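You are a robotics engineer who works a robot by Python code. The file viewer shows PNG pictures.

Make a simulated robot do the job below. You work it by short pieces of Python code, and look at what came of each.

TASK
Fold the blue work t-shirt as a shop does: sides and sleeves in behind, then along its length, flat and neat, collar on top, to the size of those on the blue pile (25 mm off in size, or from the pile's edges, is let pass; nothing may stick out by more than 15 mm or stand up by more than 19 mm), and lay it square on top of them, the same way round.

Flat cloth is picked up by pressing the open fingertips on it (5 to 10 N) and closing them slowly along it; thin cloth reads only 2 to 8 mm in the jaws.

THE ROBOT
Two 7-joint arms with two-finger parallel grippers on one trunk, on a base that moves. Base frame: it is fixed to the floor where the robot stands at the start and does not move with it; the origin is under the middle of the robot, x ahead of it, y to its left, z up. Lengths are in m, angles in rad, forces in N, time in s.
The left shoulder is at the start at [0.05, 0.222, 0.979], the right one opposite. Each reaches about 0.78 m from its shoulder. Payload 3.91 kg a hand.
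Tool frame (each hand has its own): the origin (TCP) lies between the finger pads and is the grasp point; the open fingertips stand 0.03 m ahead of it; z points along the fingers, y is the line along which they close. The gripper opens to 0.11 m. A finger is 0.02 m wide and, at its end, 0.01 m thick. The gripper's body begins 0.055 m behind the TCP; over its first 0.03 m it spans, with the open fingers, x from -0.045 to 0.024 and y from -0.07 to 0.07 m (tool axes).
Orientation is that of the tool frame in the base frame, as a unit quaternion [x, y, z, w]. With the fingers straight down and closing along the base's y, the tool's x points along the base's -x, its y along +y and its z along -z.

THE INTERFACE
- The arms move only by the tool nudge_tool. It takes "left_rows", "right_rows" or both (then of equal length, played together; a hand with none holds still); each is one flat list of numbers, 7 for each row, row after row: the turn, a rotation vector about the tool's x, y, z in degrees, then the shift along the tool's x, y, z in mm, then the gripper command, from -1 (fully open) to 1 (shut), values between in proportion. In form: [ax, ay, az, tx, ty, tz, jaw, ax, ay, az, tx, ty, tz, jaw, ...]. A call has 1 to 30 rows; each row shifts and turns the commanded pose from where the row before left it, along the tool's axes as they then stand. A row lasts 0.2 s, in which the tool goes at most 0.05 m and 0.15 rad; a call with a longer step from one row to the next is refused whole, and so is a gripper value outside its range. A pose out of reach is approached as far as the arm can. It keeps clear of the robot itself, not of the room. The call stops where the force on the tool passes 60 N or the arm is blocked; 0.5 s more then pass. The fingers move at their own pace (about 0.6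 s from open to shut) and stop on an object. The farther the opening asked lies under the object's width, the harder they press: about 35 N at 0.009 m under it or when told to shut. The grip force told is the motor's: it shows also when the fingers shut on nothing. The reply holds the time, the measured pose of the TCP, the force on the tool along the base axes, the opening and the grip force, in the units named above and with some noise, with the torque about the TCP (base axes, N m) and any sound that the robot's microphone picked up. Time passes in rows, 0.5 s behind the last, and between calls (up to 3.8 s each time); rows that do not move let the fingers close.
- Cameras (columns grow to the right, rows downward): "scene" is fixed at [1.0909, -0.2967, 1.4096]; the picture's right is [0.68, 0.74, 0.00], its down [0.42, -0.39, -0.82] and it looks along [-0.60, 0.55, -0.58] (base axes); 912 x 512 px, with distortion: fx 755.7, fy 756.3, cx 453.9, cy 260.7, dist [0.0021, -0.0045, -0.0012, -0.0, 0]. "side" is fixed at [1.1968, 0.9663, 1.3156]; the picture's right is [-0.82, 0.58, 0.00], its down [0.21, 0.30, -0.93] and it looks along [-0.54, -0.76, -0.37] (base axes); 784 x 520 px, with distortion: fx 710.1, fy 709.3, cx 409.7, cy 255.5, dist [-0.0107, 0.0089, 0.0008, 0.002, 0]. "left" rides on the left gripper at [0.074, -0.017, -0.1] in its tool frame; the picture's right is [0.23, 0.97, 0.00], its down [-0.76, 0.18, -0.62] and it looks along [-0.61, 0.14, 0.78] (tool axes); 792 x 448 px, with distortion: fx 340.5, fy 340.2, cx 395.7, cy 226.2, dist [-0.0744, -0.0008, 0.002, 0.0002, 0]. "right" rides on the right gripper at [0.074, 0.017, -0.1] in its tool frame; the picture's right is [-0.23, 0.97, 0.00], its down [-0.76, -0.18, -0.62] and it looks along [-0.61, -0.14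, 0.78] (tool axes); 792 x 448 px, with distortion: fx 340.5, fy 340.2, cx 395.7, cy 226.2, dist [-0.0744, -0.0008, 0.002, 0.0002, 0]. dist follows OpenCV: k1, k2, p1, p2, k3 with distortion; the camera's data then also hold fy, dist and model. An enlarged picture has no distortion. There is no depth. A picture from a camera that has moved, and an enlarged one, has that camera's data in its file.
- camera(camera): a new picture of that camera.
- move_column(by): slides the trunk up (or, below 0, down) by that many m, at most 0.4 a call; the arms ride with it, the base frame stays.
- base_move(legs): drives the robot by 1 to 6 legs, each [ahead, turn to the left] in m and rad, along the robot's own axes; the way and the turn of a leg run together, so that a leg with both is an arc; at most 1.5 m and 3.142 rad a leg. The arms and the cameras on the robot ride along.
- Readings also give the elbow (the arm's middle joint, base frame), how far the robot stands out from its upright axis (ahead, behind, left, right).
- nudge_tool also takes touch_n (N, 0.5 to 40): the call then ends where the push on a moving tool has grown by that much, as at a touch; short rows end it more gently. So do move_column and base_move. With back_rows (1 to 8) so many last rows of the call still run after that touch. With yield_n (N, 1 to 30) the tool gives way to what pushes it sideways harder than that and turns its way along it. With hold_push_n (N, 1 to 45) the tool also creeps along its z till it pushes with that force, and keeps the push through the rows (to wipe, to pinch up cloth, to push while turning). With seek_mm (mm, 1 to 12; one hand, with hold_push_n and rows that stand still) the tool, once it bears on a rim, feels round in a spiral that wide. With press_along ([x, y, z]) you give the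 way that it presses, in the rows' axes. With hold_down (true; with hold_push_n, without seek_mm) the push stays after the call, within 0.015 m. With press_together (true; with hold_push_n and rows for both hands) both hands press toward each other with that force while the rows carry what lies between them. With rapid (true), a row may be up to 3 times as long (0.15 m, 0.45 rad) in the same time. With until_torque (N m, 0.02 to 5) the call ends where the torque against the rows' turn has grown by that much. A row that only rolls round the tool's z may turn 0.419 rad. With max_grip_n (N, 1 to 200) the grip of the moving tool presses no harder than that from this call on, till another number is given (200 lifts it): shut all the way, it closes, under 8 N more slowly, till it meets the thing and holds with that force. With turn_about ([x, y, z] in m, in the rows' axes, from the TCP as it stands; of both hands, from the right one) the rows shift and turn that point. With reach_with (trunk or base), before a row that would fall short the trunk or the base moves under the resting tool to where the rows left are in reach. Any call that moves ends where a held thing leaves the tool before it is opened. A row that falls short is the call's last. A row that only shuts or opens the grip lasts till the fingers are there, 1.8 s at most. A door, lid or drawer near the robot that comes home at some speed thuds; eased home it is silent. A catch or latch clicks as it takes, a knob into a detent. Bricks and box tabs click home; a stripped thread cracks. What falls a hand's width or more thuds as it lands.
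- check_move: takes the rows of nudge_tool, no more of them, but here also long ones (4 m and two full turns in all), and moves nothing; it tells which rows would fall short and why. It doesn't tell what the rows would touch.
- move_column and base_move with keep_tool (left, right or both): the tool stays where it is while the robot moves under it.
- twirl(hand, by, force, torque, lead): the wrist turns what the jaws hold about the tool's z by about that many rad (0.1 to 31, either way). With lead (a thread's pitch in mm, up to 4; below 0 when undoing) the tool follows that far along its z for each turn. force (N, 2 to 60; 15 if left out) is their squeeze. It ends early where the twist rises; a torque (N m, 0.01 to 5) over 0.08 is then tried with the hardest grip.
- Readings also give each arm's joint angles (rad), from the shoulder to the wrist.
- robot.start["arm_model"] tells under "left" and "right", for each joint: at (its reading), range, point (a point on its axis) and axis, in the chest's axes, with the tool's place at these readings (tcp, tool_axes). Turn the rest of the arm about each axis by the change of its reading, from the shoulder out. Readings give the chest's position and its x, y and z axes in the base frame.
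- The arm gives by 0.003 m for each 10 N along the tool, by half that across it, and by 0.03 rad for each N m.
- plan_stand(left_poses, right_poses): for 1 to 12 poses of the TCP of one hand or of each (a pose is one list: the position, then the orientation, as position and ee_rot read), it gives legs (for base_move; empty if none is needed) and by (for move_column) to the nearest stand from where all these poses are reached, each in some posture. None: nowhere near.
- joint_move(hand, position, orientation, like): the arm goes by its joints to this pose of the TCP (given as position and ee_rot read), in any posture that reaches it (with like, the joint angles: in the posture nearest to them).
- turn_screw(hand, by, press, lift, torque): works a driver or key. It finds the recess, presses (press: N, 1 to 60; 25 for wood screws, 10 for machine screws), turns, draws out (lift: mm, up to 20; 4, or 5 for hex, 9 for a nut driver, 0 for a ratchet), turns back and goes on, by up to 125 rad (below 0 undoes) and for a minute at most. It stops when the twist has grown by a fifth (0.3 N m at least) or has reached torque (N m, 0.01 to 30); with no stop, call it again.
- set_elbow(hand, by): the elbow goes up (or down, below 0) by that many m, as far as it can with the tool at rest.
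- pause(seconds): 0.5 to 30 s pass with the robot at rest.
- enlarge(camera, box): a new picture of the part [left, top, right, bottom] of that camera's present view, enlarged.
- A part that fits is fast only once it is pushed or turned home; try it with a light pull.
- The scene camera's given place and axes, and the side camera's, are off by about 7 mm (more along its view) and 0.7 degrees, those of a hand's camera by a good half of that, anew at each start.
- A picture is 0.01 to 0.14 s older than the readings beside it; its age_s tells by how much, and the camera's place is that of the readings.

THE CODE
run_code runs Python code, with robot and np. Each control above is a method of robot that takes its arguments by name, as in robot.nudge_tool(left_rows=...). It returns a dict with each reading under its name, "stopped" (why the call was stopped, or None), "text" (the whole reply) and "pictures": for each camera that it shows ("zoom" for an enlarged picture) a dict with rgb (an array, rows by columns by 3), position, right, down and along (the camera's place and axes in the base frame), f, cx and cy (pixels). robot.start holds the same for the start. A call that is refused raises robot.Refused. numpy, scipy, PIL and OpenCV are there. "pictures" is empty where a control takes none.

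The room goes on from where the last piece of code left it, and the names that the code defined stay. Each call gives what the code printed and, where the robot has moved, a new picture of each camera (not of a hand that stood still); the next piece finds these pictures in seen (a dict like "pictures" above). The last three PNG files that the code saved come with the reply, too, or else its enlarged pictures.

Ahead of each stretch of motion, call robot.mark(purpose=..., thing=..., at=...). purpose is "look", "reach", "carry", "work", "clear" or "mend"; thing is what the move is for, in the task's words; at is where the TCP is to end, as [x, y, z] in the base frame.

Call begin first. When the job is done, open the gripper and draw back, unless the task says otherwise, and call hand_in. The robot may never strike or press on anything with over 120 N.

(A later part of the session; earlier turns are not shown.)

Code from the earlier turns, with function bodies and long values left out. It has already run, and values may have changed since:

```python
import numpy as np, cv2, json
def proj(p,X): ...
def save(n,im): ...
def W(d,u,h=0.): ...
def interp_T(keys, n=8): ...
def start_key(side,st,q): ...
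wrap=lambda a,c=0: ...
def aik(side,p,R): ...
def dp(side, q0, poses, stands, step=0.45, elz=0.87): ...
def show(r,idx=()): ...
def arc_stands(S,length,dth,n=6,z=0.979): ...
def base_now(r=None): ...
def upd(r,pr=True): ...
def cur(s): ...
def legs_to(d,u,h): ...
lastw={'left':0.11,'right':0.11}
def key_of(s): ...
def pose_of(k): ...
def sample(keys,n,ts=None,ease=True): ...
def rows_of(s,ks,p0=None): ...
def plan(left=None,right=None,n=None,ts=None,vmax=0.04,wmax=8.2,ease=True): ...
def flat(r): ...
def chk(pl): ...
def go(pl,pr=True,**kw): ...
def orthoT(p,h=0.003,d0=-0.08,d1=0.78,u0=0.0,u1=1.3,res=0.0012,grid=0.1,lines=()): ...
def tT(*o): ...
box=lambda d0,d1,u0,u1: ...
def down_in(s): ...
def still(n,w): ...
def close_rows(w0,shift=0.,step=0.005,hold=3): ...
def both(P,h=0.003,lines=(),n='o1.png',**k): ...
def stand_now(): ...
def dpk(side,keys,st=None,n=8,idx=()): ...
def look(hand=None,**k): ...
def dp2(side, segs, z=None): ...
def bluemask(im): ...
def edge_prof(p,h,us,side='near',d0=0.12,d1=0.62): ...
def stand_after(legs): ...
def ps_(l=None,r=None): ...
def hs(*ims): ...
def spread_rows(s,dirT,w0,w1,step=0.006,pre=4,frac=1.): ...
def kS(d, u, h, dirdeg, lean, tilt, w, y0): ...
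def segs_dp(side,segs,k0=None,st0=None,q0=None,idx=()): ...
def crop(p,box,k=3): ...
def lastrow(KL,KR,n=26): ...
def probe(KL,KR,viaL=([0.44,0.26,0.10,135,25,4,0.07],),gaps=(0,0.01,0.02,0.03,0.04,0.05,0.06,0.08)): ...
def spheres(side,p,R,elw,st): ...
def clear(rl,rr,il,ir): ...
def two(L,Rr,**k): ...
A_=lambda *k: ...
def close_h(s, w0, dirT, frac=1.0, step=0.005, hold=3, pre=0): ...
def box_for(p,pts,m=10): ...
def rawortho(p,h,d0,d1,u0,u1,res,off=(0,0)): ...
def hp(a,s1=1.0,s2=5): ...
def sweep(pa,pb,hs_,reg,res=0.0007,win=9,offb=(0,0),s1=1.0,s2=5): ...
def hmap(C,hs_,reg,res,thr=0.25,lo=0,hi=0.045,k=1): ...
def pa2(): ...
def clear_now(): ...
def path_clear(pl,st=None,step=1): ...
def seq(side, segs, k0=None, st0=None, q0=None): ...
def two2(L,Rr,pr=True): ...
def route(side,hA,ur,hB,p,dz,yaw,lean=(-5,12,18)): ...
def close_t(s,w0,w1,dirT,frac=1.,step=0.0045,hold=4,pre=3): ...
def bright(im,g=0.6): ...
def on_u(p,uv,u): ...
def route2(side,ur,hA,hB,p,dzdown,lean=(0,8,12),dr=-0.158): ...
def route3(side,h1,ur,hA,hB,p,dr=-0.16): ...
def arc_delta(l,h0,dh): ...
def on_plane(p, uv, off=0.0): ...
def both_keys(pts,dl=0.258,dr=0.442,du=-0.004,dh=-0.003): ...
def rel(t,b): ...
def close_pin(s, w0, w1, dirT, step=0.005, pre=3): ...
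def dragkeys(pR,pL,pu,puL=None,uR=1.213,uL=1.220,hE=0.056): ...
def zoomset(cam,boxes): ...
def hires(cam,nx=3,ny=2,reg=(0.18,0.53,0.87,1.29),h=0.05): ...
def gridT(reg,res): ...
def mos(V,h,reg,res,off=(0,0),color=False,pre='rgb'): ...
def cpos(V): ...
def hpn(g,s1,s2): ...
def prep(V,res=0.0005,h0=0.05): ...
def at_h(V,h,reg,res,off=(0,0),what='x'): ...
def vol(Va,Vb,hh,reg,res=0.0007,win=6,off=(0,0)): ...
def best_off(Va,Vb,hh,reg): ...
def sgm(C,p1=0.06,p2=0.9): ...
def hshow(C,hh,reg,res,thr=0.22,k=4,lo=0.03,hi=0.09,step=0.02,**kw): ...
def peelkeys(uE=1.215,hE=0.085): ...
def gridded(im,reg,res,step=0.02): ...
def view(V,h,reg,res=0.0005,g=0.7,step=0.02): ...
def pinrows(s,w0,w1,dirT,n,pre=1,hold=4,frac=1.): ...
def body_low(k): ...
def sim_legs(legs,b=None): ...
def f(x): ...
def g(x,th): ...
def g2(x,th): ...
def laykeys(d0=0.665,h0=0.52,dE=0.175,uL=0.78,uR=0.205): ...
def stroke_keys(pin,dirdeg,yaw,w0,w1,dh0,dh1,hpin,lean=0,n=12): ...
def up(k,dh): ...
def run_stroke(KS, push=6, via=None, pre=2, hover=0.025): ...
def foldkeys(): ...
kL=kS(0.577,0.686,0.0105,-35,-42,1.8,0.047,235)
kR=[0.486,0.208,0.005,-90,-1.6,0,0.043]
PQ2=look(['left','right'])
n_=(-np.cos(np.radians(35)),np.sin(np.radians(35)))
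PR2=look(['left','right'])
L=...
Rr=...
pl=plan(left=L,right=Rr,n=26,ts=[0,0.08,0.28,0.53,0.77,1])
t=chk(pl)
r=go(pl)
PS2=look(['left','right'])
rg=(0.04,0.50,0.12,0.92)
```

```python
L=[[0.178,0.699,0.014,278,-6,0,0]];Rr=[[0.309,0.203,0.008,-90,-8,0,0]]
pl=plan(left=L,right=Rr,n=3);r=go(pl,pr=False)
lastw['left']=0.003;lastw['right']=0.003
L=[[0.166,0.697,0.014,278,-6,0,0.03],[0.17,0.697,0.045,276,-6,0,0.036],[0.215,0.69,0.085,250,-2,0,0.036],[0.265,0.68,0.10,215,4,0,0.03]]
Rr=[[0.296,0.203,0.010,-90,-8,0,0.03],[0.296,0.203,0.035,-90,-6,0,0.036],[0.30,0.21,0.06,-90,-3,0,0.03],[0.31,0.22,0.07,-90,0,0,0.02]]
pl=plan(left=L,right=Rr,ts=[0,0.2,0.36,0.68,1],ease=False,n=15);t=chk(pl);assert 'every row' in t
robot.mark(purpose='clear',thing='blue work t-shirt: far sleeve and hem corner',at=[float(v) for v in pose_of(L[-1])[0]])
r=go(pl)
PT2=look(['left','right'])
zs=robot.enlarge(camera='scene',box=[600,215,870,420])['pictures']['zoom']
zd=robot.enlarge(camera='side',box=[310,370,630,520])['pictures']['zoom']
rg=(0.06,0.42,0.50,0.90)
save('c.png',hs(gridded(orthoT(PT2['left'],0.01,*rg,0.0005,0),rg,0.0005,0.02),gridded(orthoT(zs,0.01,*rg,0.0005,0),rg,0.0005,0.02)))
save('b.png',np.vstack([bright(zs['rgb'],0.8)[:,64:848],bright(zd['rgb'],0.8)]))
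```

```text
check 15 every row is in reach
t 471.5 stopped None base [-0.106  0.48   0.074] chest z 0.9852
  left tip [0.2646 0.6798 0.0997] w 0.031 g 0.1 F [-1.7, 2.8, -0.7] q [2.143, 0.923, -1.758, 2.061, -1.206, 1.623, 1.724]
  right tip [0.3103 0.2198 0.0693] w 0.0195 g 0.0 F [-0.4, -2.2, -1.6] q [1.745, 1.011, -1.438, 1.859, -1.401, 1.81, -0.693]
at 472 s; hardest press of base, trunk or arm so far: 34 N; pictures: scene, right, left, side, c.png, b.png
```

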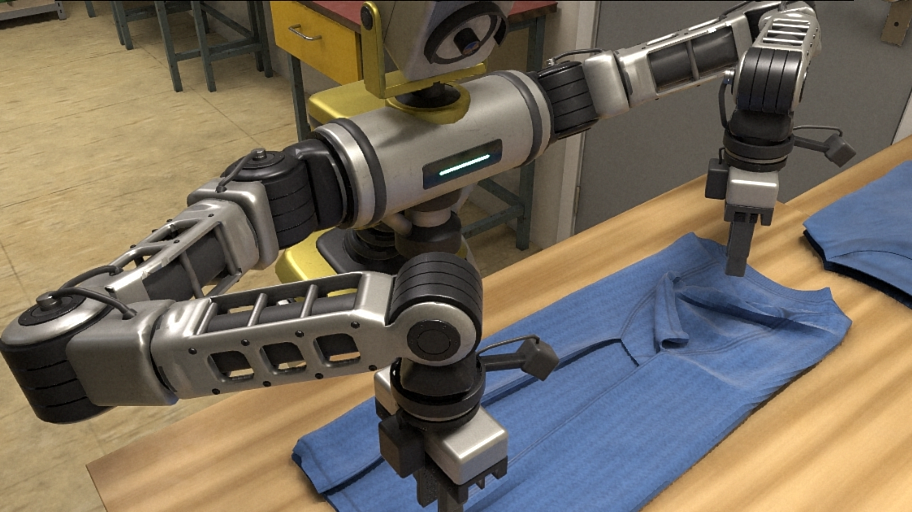

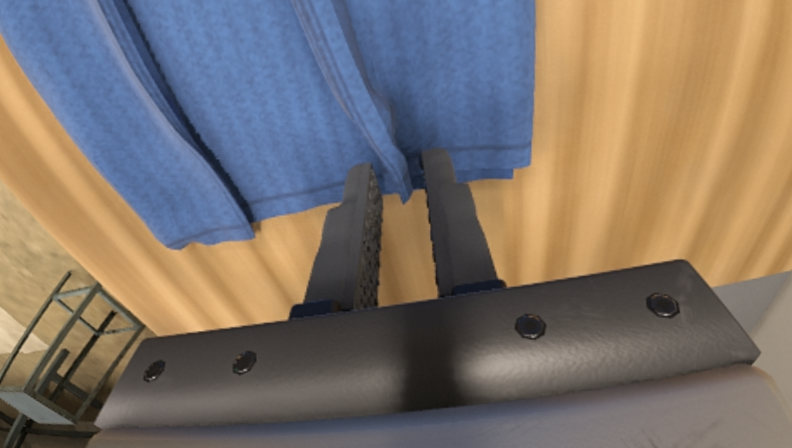

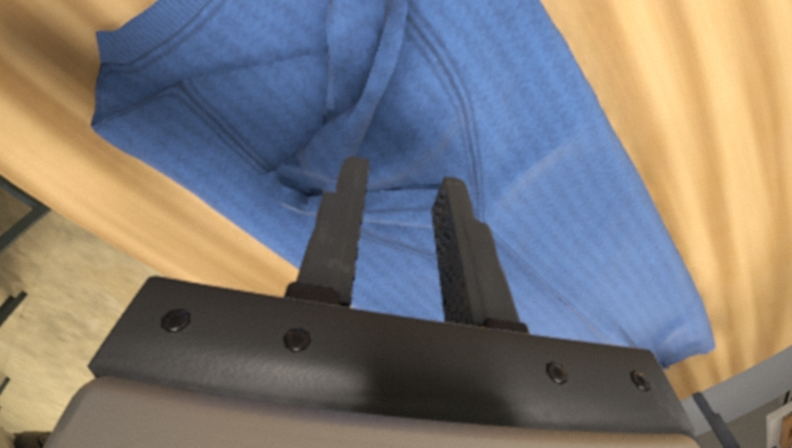

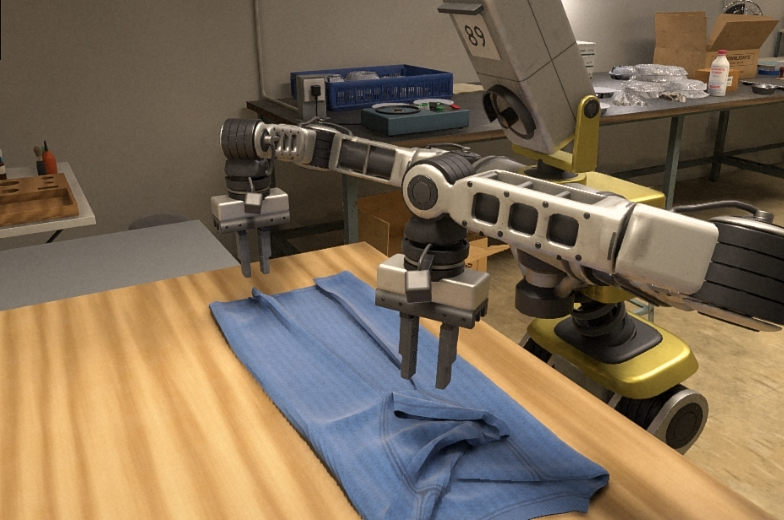

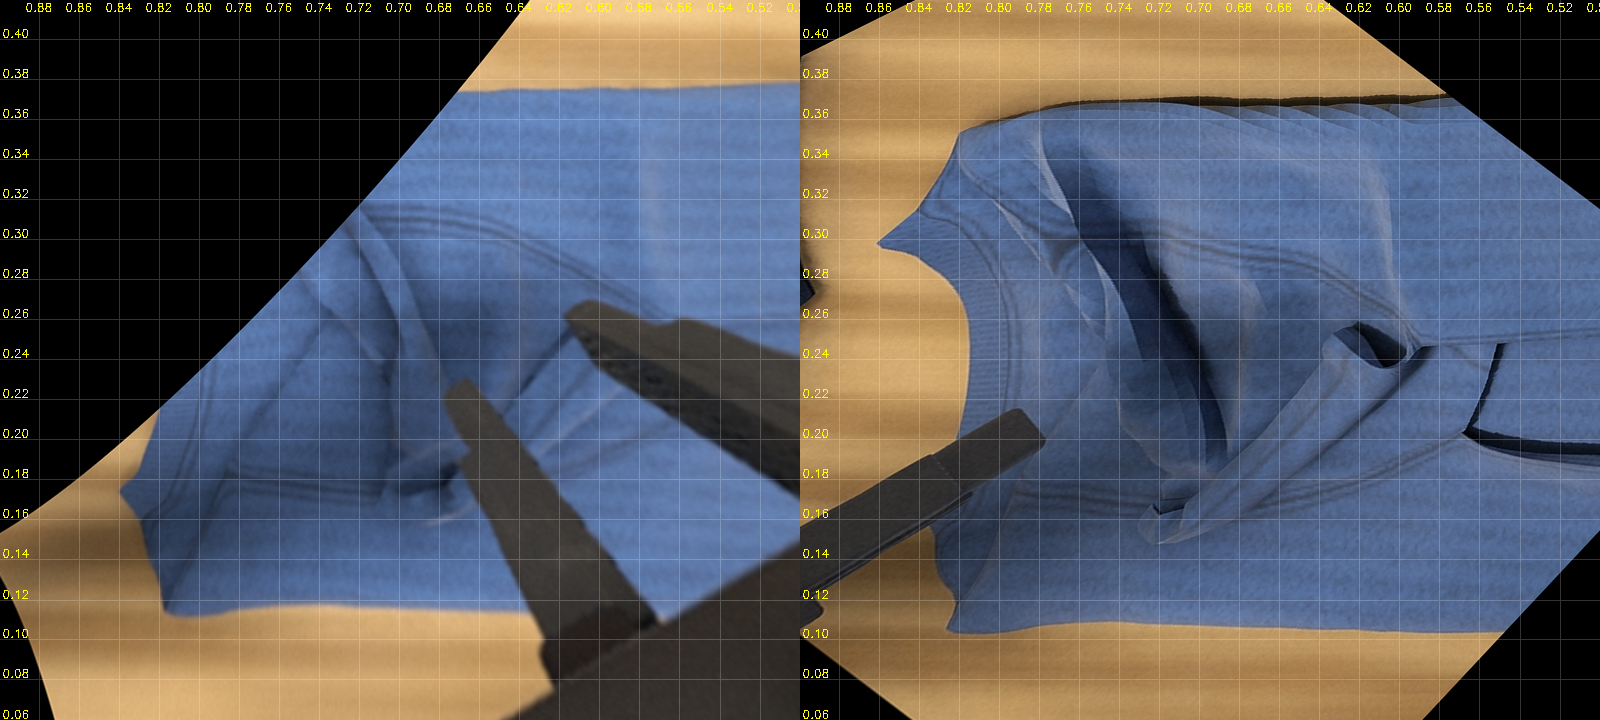

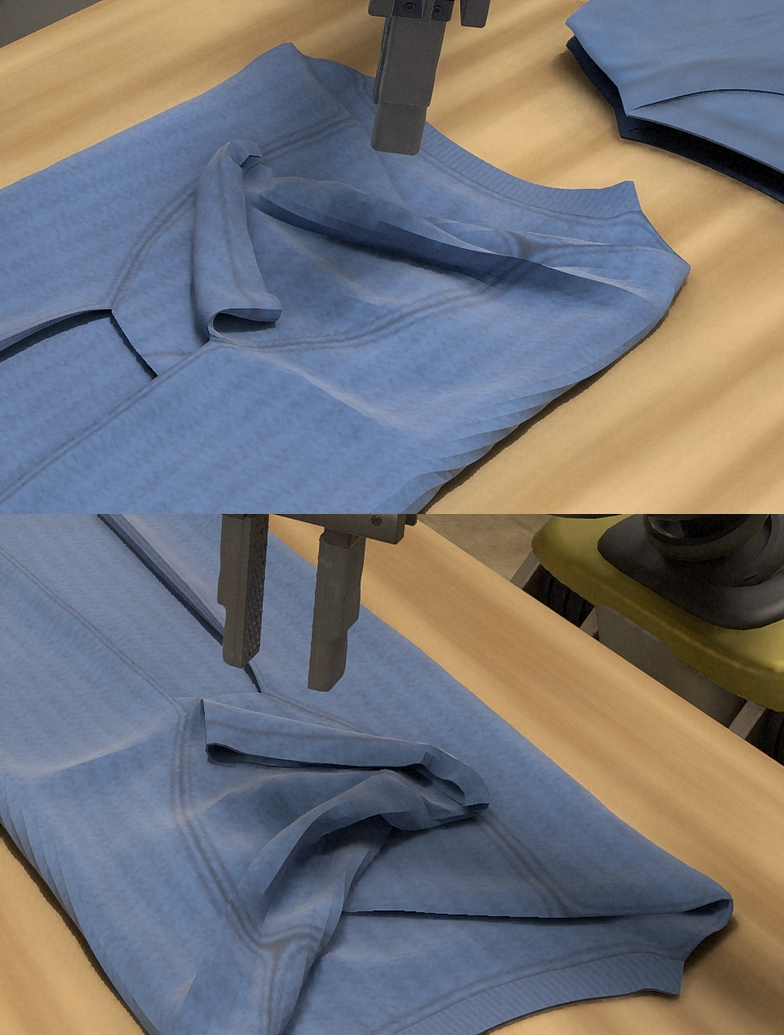

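```python
kl=stroke_keys((0.268,0.660),110,200,0.0,0.11,0.0003,0.0,0.009,lean=4,n=12)
kr=stroke_keys((0.340,0.204),180,-90,0.0,0.085,0.0003,-0.0005,0.007,lean=0,n=12)
robot.mark(purpose='work',thing='blue work t-shirt: smooth the far sleeve and hem flap',at=[float(v) for v in pose_of(kl[-1])[0]])
r=run_stroke({'left':kl,'right':kr},push=5,hover=0.04)
PU2=look(['left','right'])
zs=robot.enlarge(camera='scene',box=[600,215,870,420])['pictures']['zoom']
zd=robot.enlarge(camera='side',box=[310,370,630,520])['pictures']['zoom']
rg=(0.06,0.42,0.50,0.90)
save('c.png',hs(gridded(orthoT(PU2['left'],0.01,*rg,0.0005,0),rg,0.0005,0.02),gridded(orthoT(zs,0.01,*rg,0.0005,0),rg,0.0005,0.02)))
save('b.png',np.vstack([bright(zs['rgb'],0.8)[:,64:848],bright(zd['rgb'],0.8)]))
```

```text
t 476.2 stopped None base [-0.106  0.48   0.074] chest z 0.9852
  left tip [0.2477 0.7157 0.0051] w 0.11 g 0.9 F [-2.3, -1.5, 3.3] q [1.976, 1.096, -1.873, 2.234, -1.461, 1.491, 1.459]
  right tip [0.2929 0.2039 0.0036] w 0.0849 g 0.1 F [4.0, 0.6, 5.5] q [1.606, 1.127, -1.478, 1.979, -1.506, 1.672, -0.71]
at 476 s; hardest press of base, trunk or arm so far: 34 N; pictures: scene, right, left, side, c.png, b.png
```

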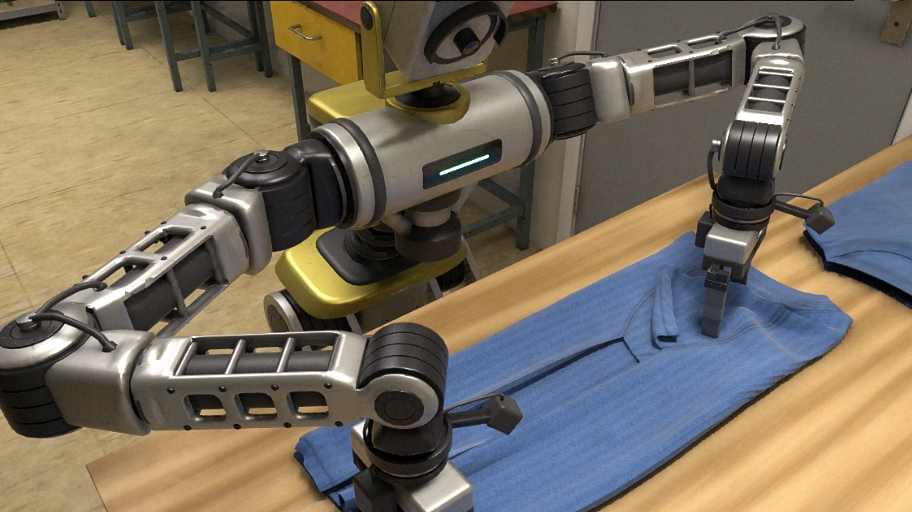

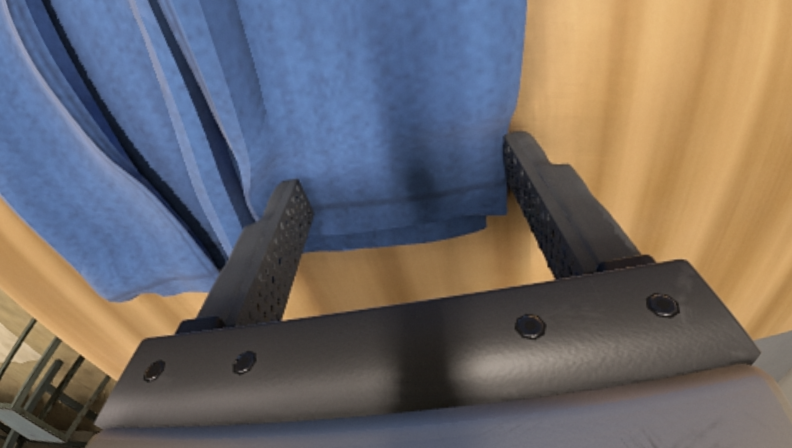

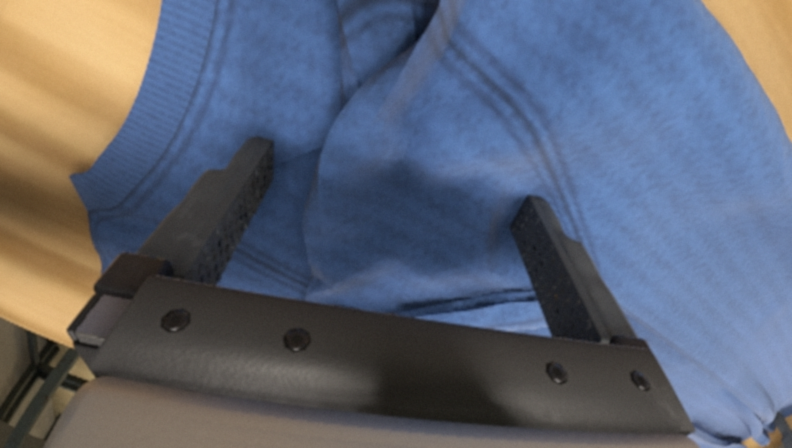

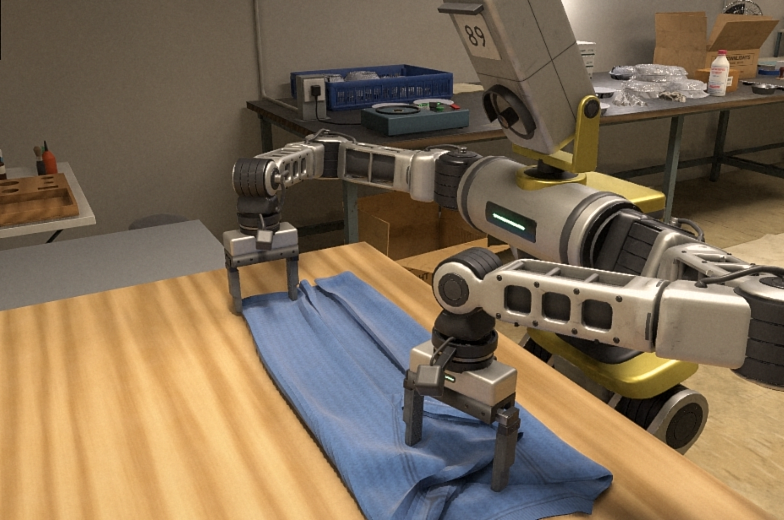

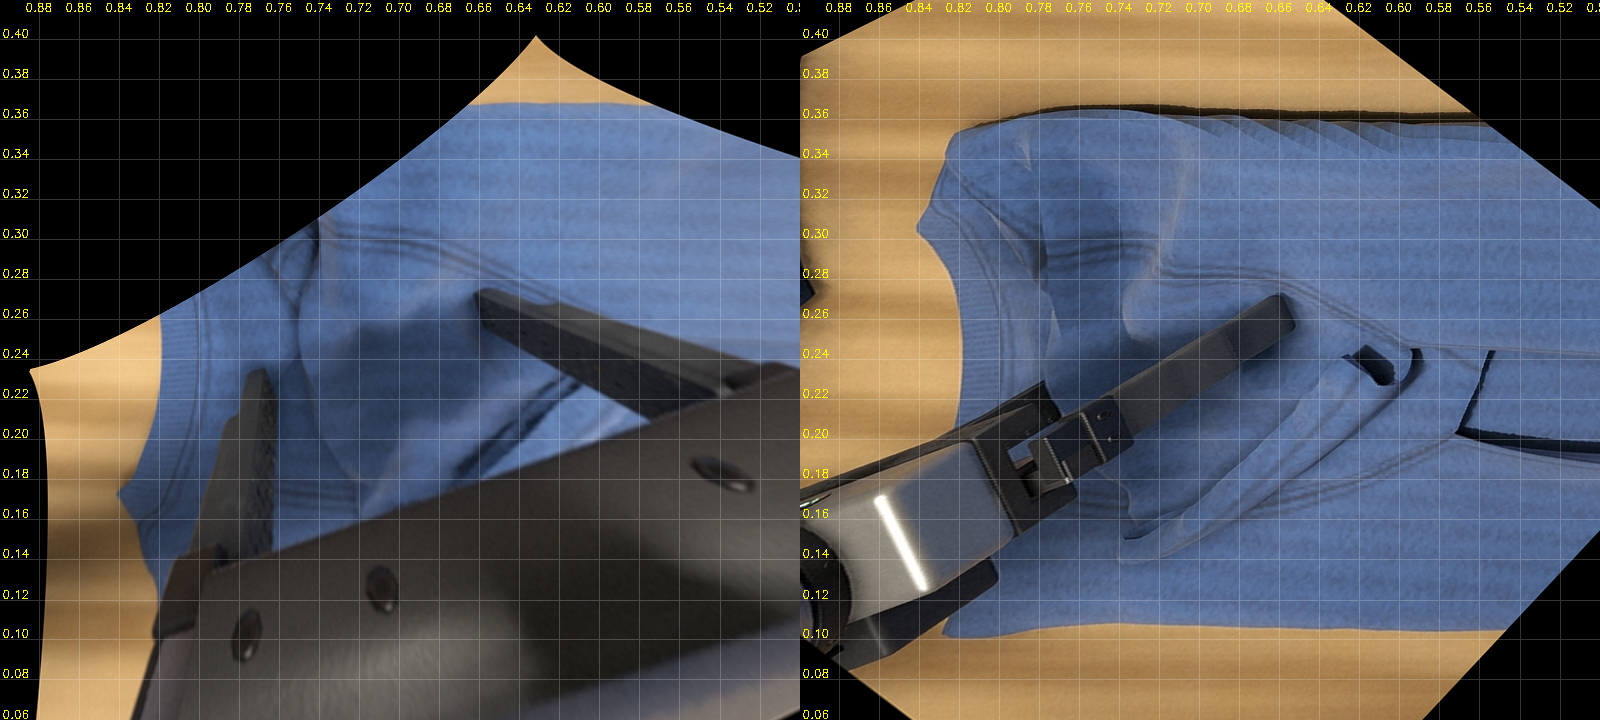

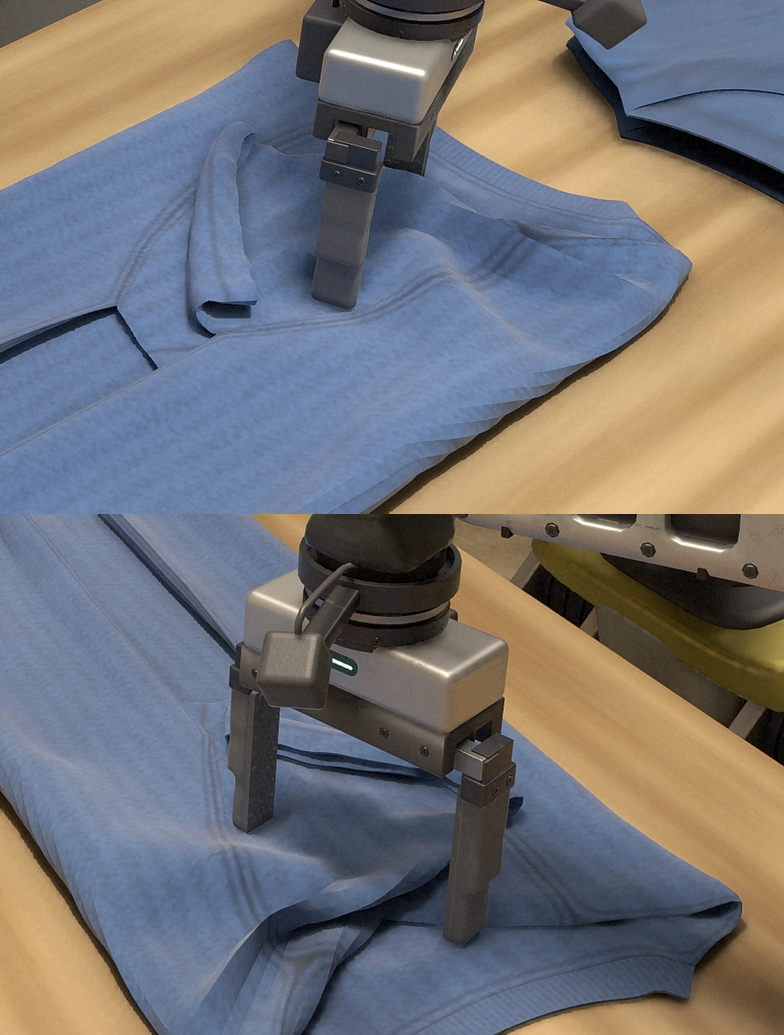

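```python
k0=key_of('right');k=list(k0);k[0]+=0.044
pl=plan(right=[k],n=7,ease=False)
robot.mark(purpose='mend',thing='blue work t-shirt: draw the hem\'s far side back',at=[float(v) for v in pose_of(k)[0]])
r=go(pl,hold_push_n=4,press_along=down_in('right'))
PV2=look(['right'])
zd=robot.enlarge(camera='side',box=[190,240,420,400])['pictures']['zoom']
rg=(0.06,0.44,0.12,0.55)
save('c.png',hs(gridded(orthoT(PV2['right'],0.006,*rg,0.0005,0),rg,0.0005,0.02),gridded(orthoT(zd,0.006,*rg,0.0005,0),rg,0.0005,0.02)));save('b.png',zd['rgb'])
```

```text
t 478.0 stopped None base [-0.106  0.48   0.074] chest z 0.9851
  left tip [0.2475 0.7158 0.0052] w 0.11 g 1.2 F [-2.1, -1.4, 3.2] q [1.976, 1.096, -1.873, 2.234, -1.461, 1.491, 1.459]
  right tip [0.3339 0.2042 0.0032] w 0.0853 g 0.7 F [-4.5, -0.1, 4.7] q [1.597, 1.016, -1.478, 1.789, -1.527, 1.684, -0.791]
at 478 s; hardest press of base, trunk or arm so far: 34 N; pictures: scene, right, side, c.png, b.png
```

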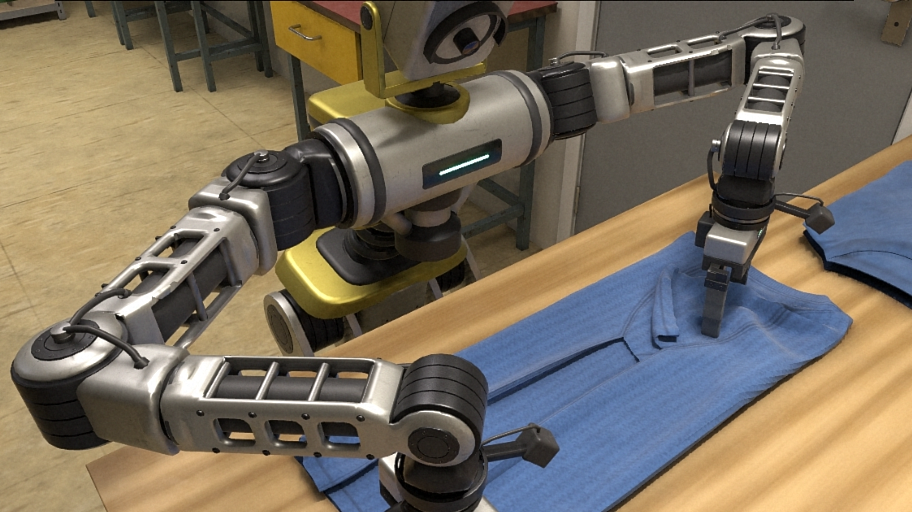

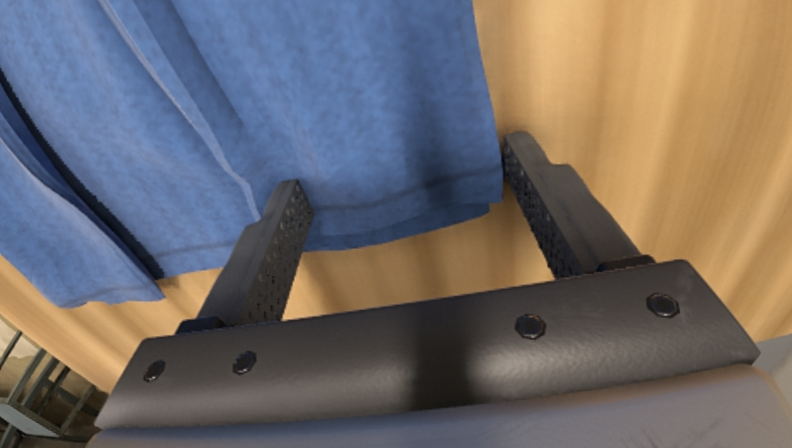

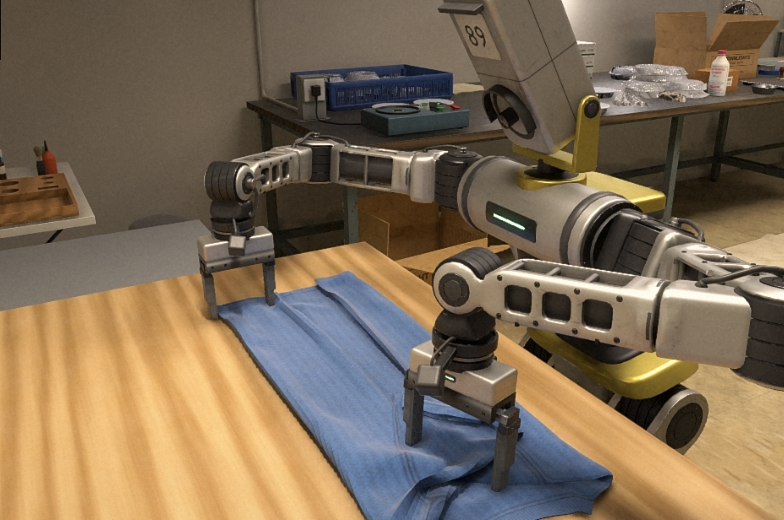

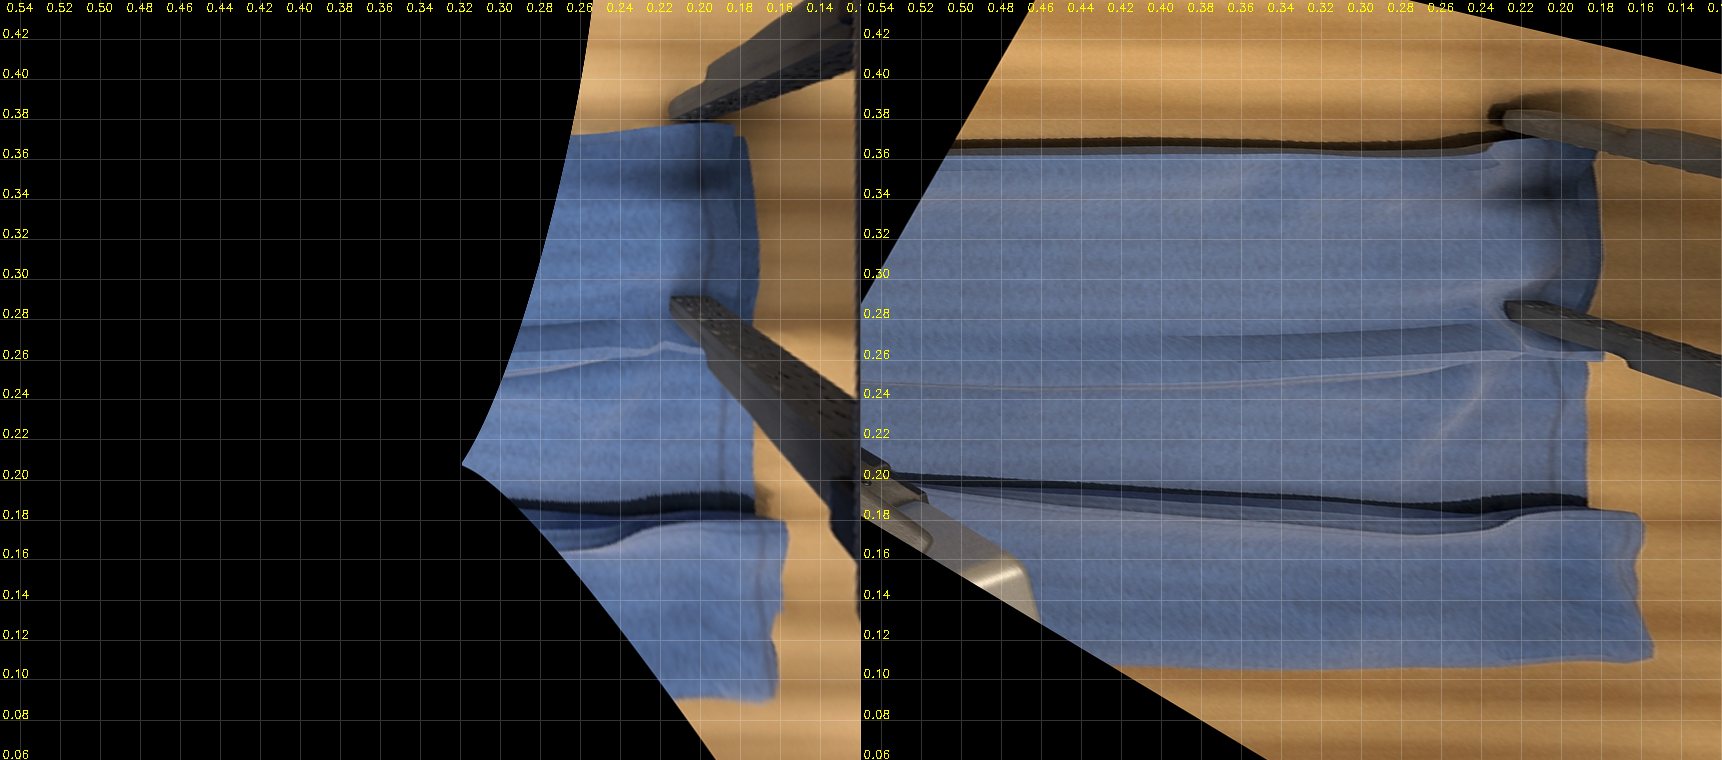

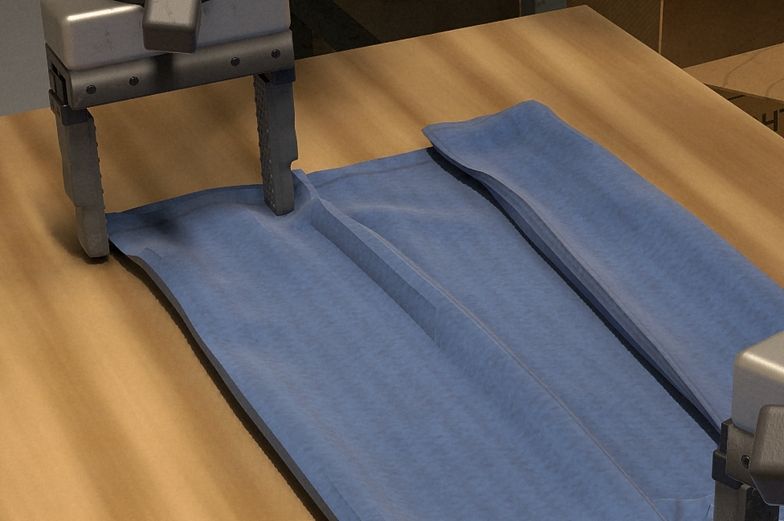

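```python
import inspect
print(key_of('left'),key_of('right'),base_now())
```

```text
[  0.24745773   0.71576989   0.00517778 200.17943442   4.02381554   0.91564477   0.11      ] [  0.33391498   0.20420696   0.00320048 -90.05431327  -0.32388462  -0.01529012   0.085     ] [-0.10596228  0.48009586  0.07419673]
at 478 s; hardest press of base, trunk or arm so far: 34 N; pictures: none, as the robot has not moved
```

```python
P=look(['left','right'])
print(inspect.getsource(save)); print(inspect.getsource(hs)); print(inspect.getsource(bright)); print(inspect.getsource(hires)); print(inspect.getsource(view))
reg=(0.02,0.50,0.10,0.92)
ims=[bright(orthoT(P[c],0.004,*reg,res=0.0008,grid=0.05)) for c in ['scene','side','left']]
save(np.vstack(ims),'a.png')
save(P['scene']['rgb'],'b.png');save(bright(P['left']['rgb']),'c.png')
```

```text
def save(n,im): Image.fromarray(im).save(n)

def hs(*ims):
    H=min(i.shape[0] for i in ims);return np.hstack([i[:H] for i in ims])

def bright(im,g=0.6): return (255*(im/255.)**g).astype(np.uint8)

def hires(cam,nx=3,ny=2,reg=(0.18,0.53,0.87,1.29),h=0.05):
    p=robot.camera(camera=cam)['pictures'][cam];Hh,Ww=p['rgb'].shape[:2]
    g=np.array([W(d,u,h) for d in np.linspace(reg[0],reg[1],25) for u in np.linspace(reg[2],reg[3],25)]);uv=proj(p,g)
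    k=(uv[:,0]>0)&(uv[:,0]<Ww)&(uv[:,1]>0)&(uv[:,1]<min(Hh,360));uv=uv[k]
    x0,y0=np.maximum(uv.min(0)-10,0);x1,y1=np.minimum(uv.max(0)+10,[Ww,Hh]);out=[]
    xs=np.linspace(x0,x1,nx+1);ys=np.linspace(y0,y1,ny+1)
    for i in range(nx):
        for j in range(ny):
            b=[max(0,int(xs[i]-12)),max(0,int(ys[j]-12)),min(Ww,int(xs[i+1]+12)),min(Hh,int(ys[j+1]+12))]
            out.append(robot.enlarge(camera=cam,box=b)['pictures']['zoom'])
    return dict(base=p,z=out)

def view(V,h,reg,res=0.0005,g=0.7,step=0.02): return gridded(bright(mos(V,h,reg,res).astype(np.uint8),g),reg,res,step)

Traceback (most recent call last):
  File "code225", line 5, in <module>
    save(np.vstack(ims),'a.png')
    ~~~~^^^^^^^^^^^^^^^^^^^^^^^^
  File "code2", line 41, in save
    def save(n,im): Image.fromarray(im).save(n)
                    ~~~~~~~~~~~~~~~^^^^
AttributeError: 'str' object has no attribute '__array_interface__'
at 478 s; hardest press of base, trunk or arm so far: 34 N; pictures: none, as the robot has not moved
```

```python
save('a.png',np.vstack(ims))
save('b.png',P['scene']['rgb']);save('c.png',bright(P['left']['rgb']))
```

```text
at 478 s; hardest press of base, trunk or arm so far: 34 N; pictures: a.png, b.png, c.png
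```

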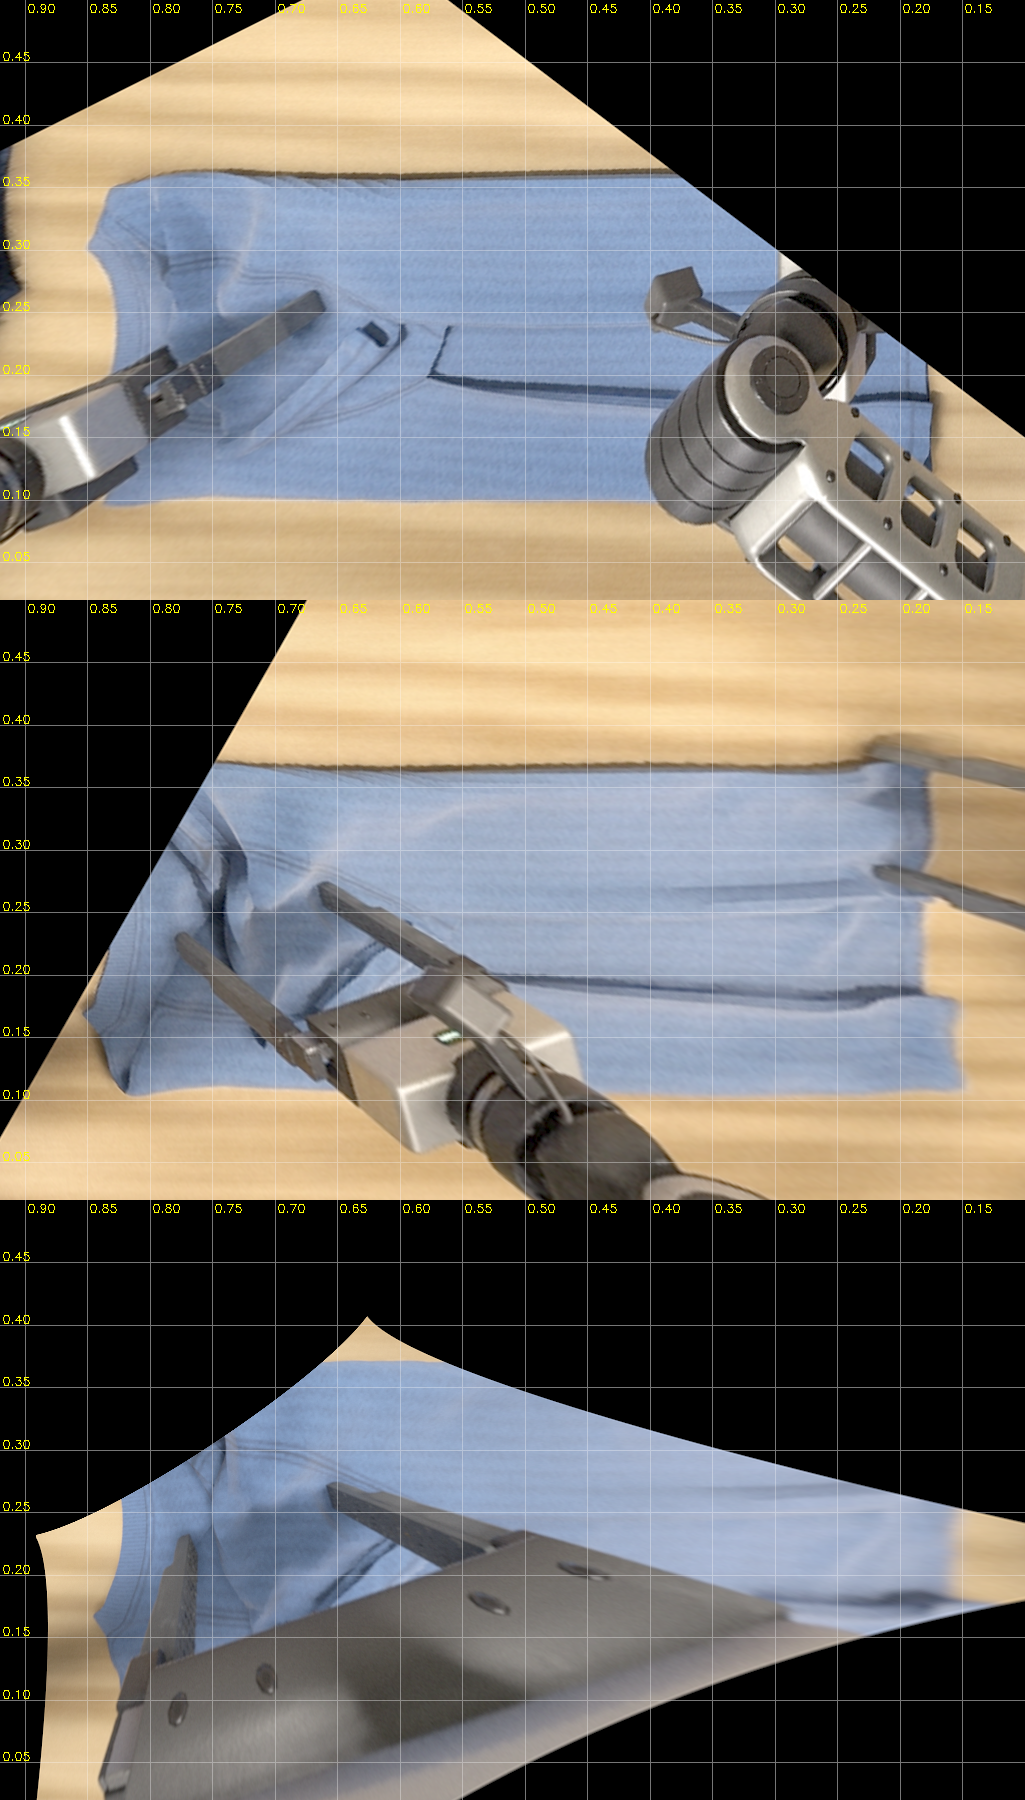

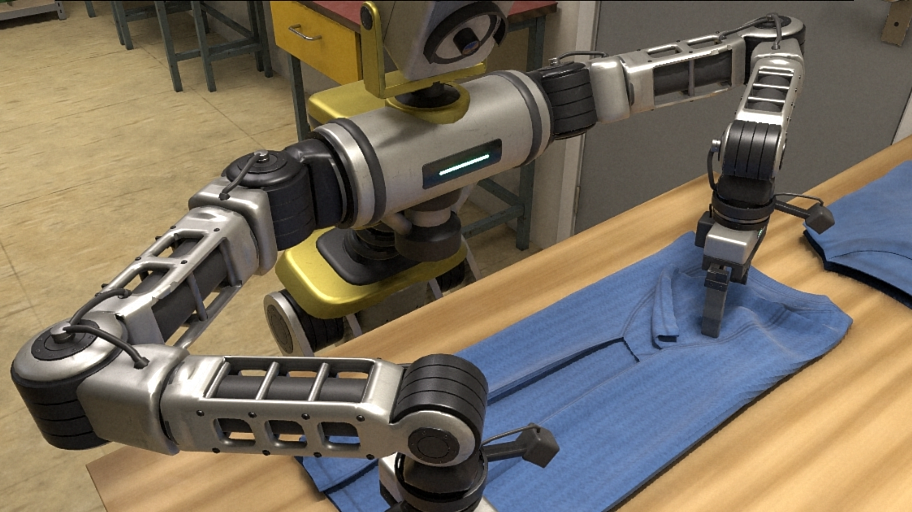

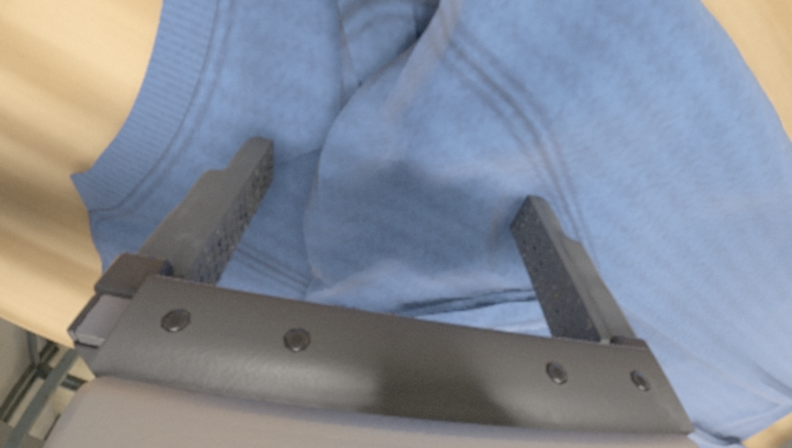

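```python
z1=robot.enlarge(camera='scene',box=[600,215,870,400])['pictures']['zoom']
uv=proj(P['side'],np.array([W(0.1,0.85,0),W(0.38,0.85,0),W(0.1,0.55,0),W(0.38,0.55,0)]));print(uv)
save('a.png',bright(z1['rgb'],0.8))
x0,y0=uv.min(0)-15;x1,y1=uv.max(0)+15
z2=robot.enlarge(camera='side',box=[int(max(0,x0)),int(y0),int(x1),int(min(520,y1))])['pictures']['zoom']
save('b.png',bright(z2['rgb'],0.8))
save('c.png',P['side']['rgb'])
```

```text
[[635.86717772 491.77449828]
 [408.69353905 597.35669822]
 [475.41247057 366.96999305]
 [287.66315133 424.84885293]]
at 478 s; hardest press of base, trunk or arm so far: 34 N; pictures: a.png, b.png, c.png
```

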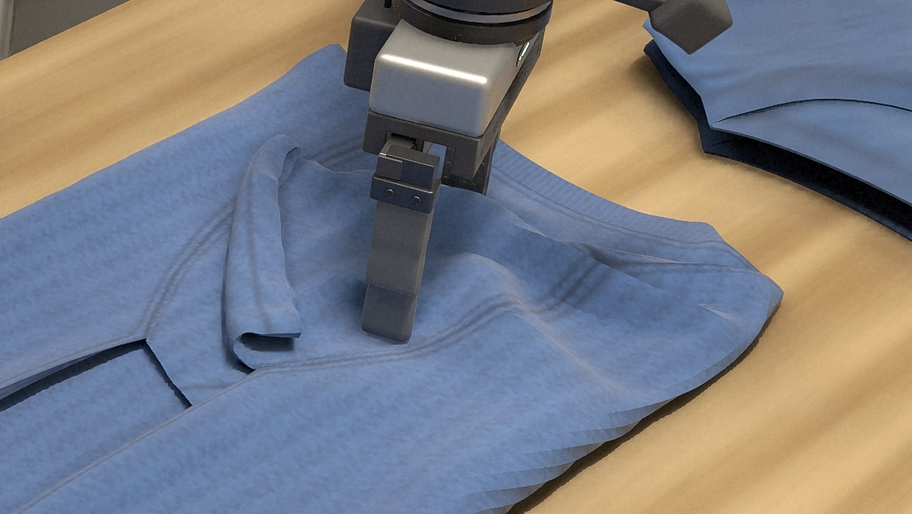

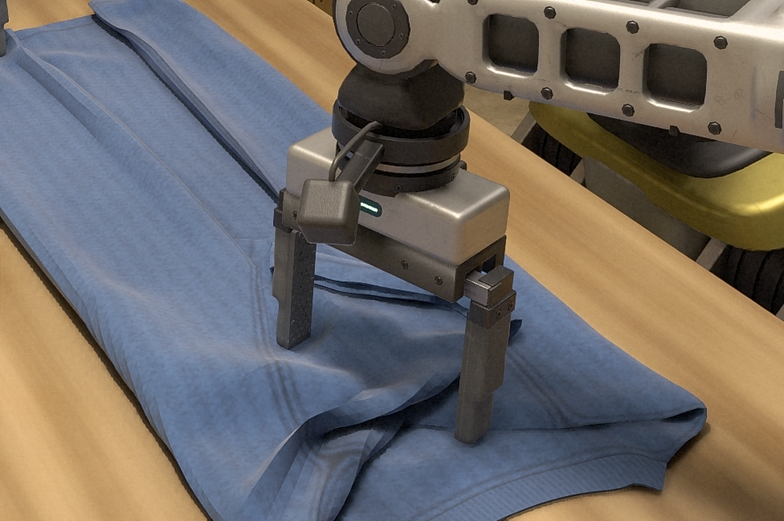

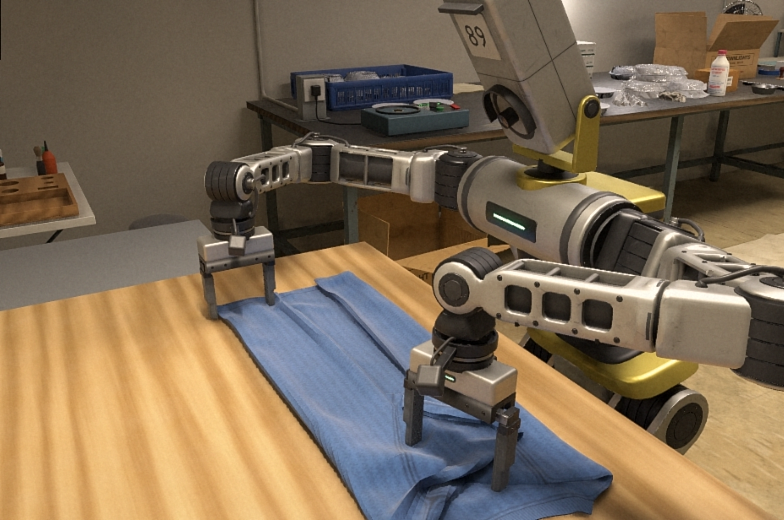

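```python
K=stroke_keys((0.298,0.688),90,180,0.068,0.11,0.0015,0.0015,0.005,lean=0,n=8)
print(np.round(K[0],3),np.round(K[-1],3))
k0=key_of('left')
robot.mark(purpose='mend',thing='far sleeve of the blue t-shirt',at=[float(x) for x in pose_of(K[-1])[0]])
r=run_stroke({'left':K},push=6,via={'left':[up(list(k0),0.035)]},hover=0.03)
P=look(['left'])
z1=robot.enlarge(camera='scene',box=[600,215,870,400])['pictures']['zoom'];z2=robot.enlarge(camera='side',box=[272,352,651,520])['pictures']['zoom']
save('a.png',bright(z1['rgb'],0.8));save('b.png',bright(z2['rgb'],0.8))
```

```text
[  0.298   0.727   0.006 180.      0.      1.102   0.068] [  0.298   0.748   0.006 180.      0.      0.716   0.11 ]
t 483.5 stopped None base [-0.106  0.48   0.074] chest z 0.9853
  left tip [0.2974 0.7469 0.0059] w 0.11 g 0.1 F [-1.0, -0.6, 4.1] q [1.916, 1.054, -1.852, 1.958, -1.412, 1.536, 0.871]
  right tip [0.3341 0.2042 0.0032] w 0.0849 g 1.0 F [-4.1, -0.2, 4.9] q [1.597, 1.016, -1.478, 1.791, -1.527, 1.682, -0.789]
at 484 s; hardest press of base, trunk or arm so far: 34 N; pictures: scene, left, side, a.png, b.png
```

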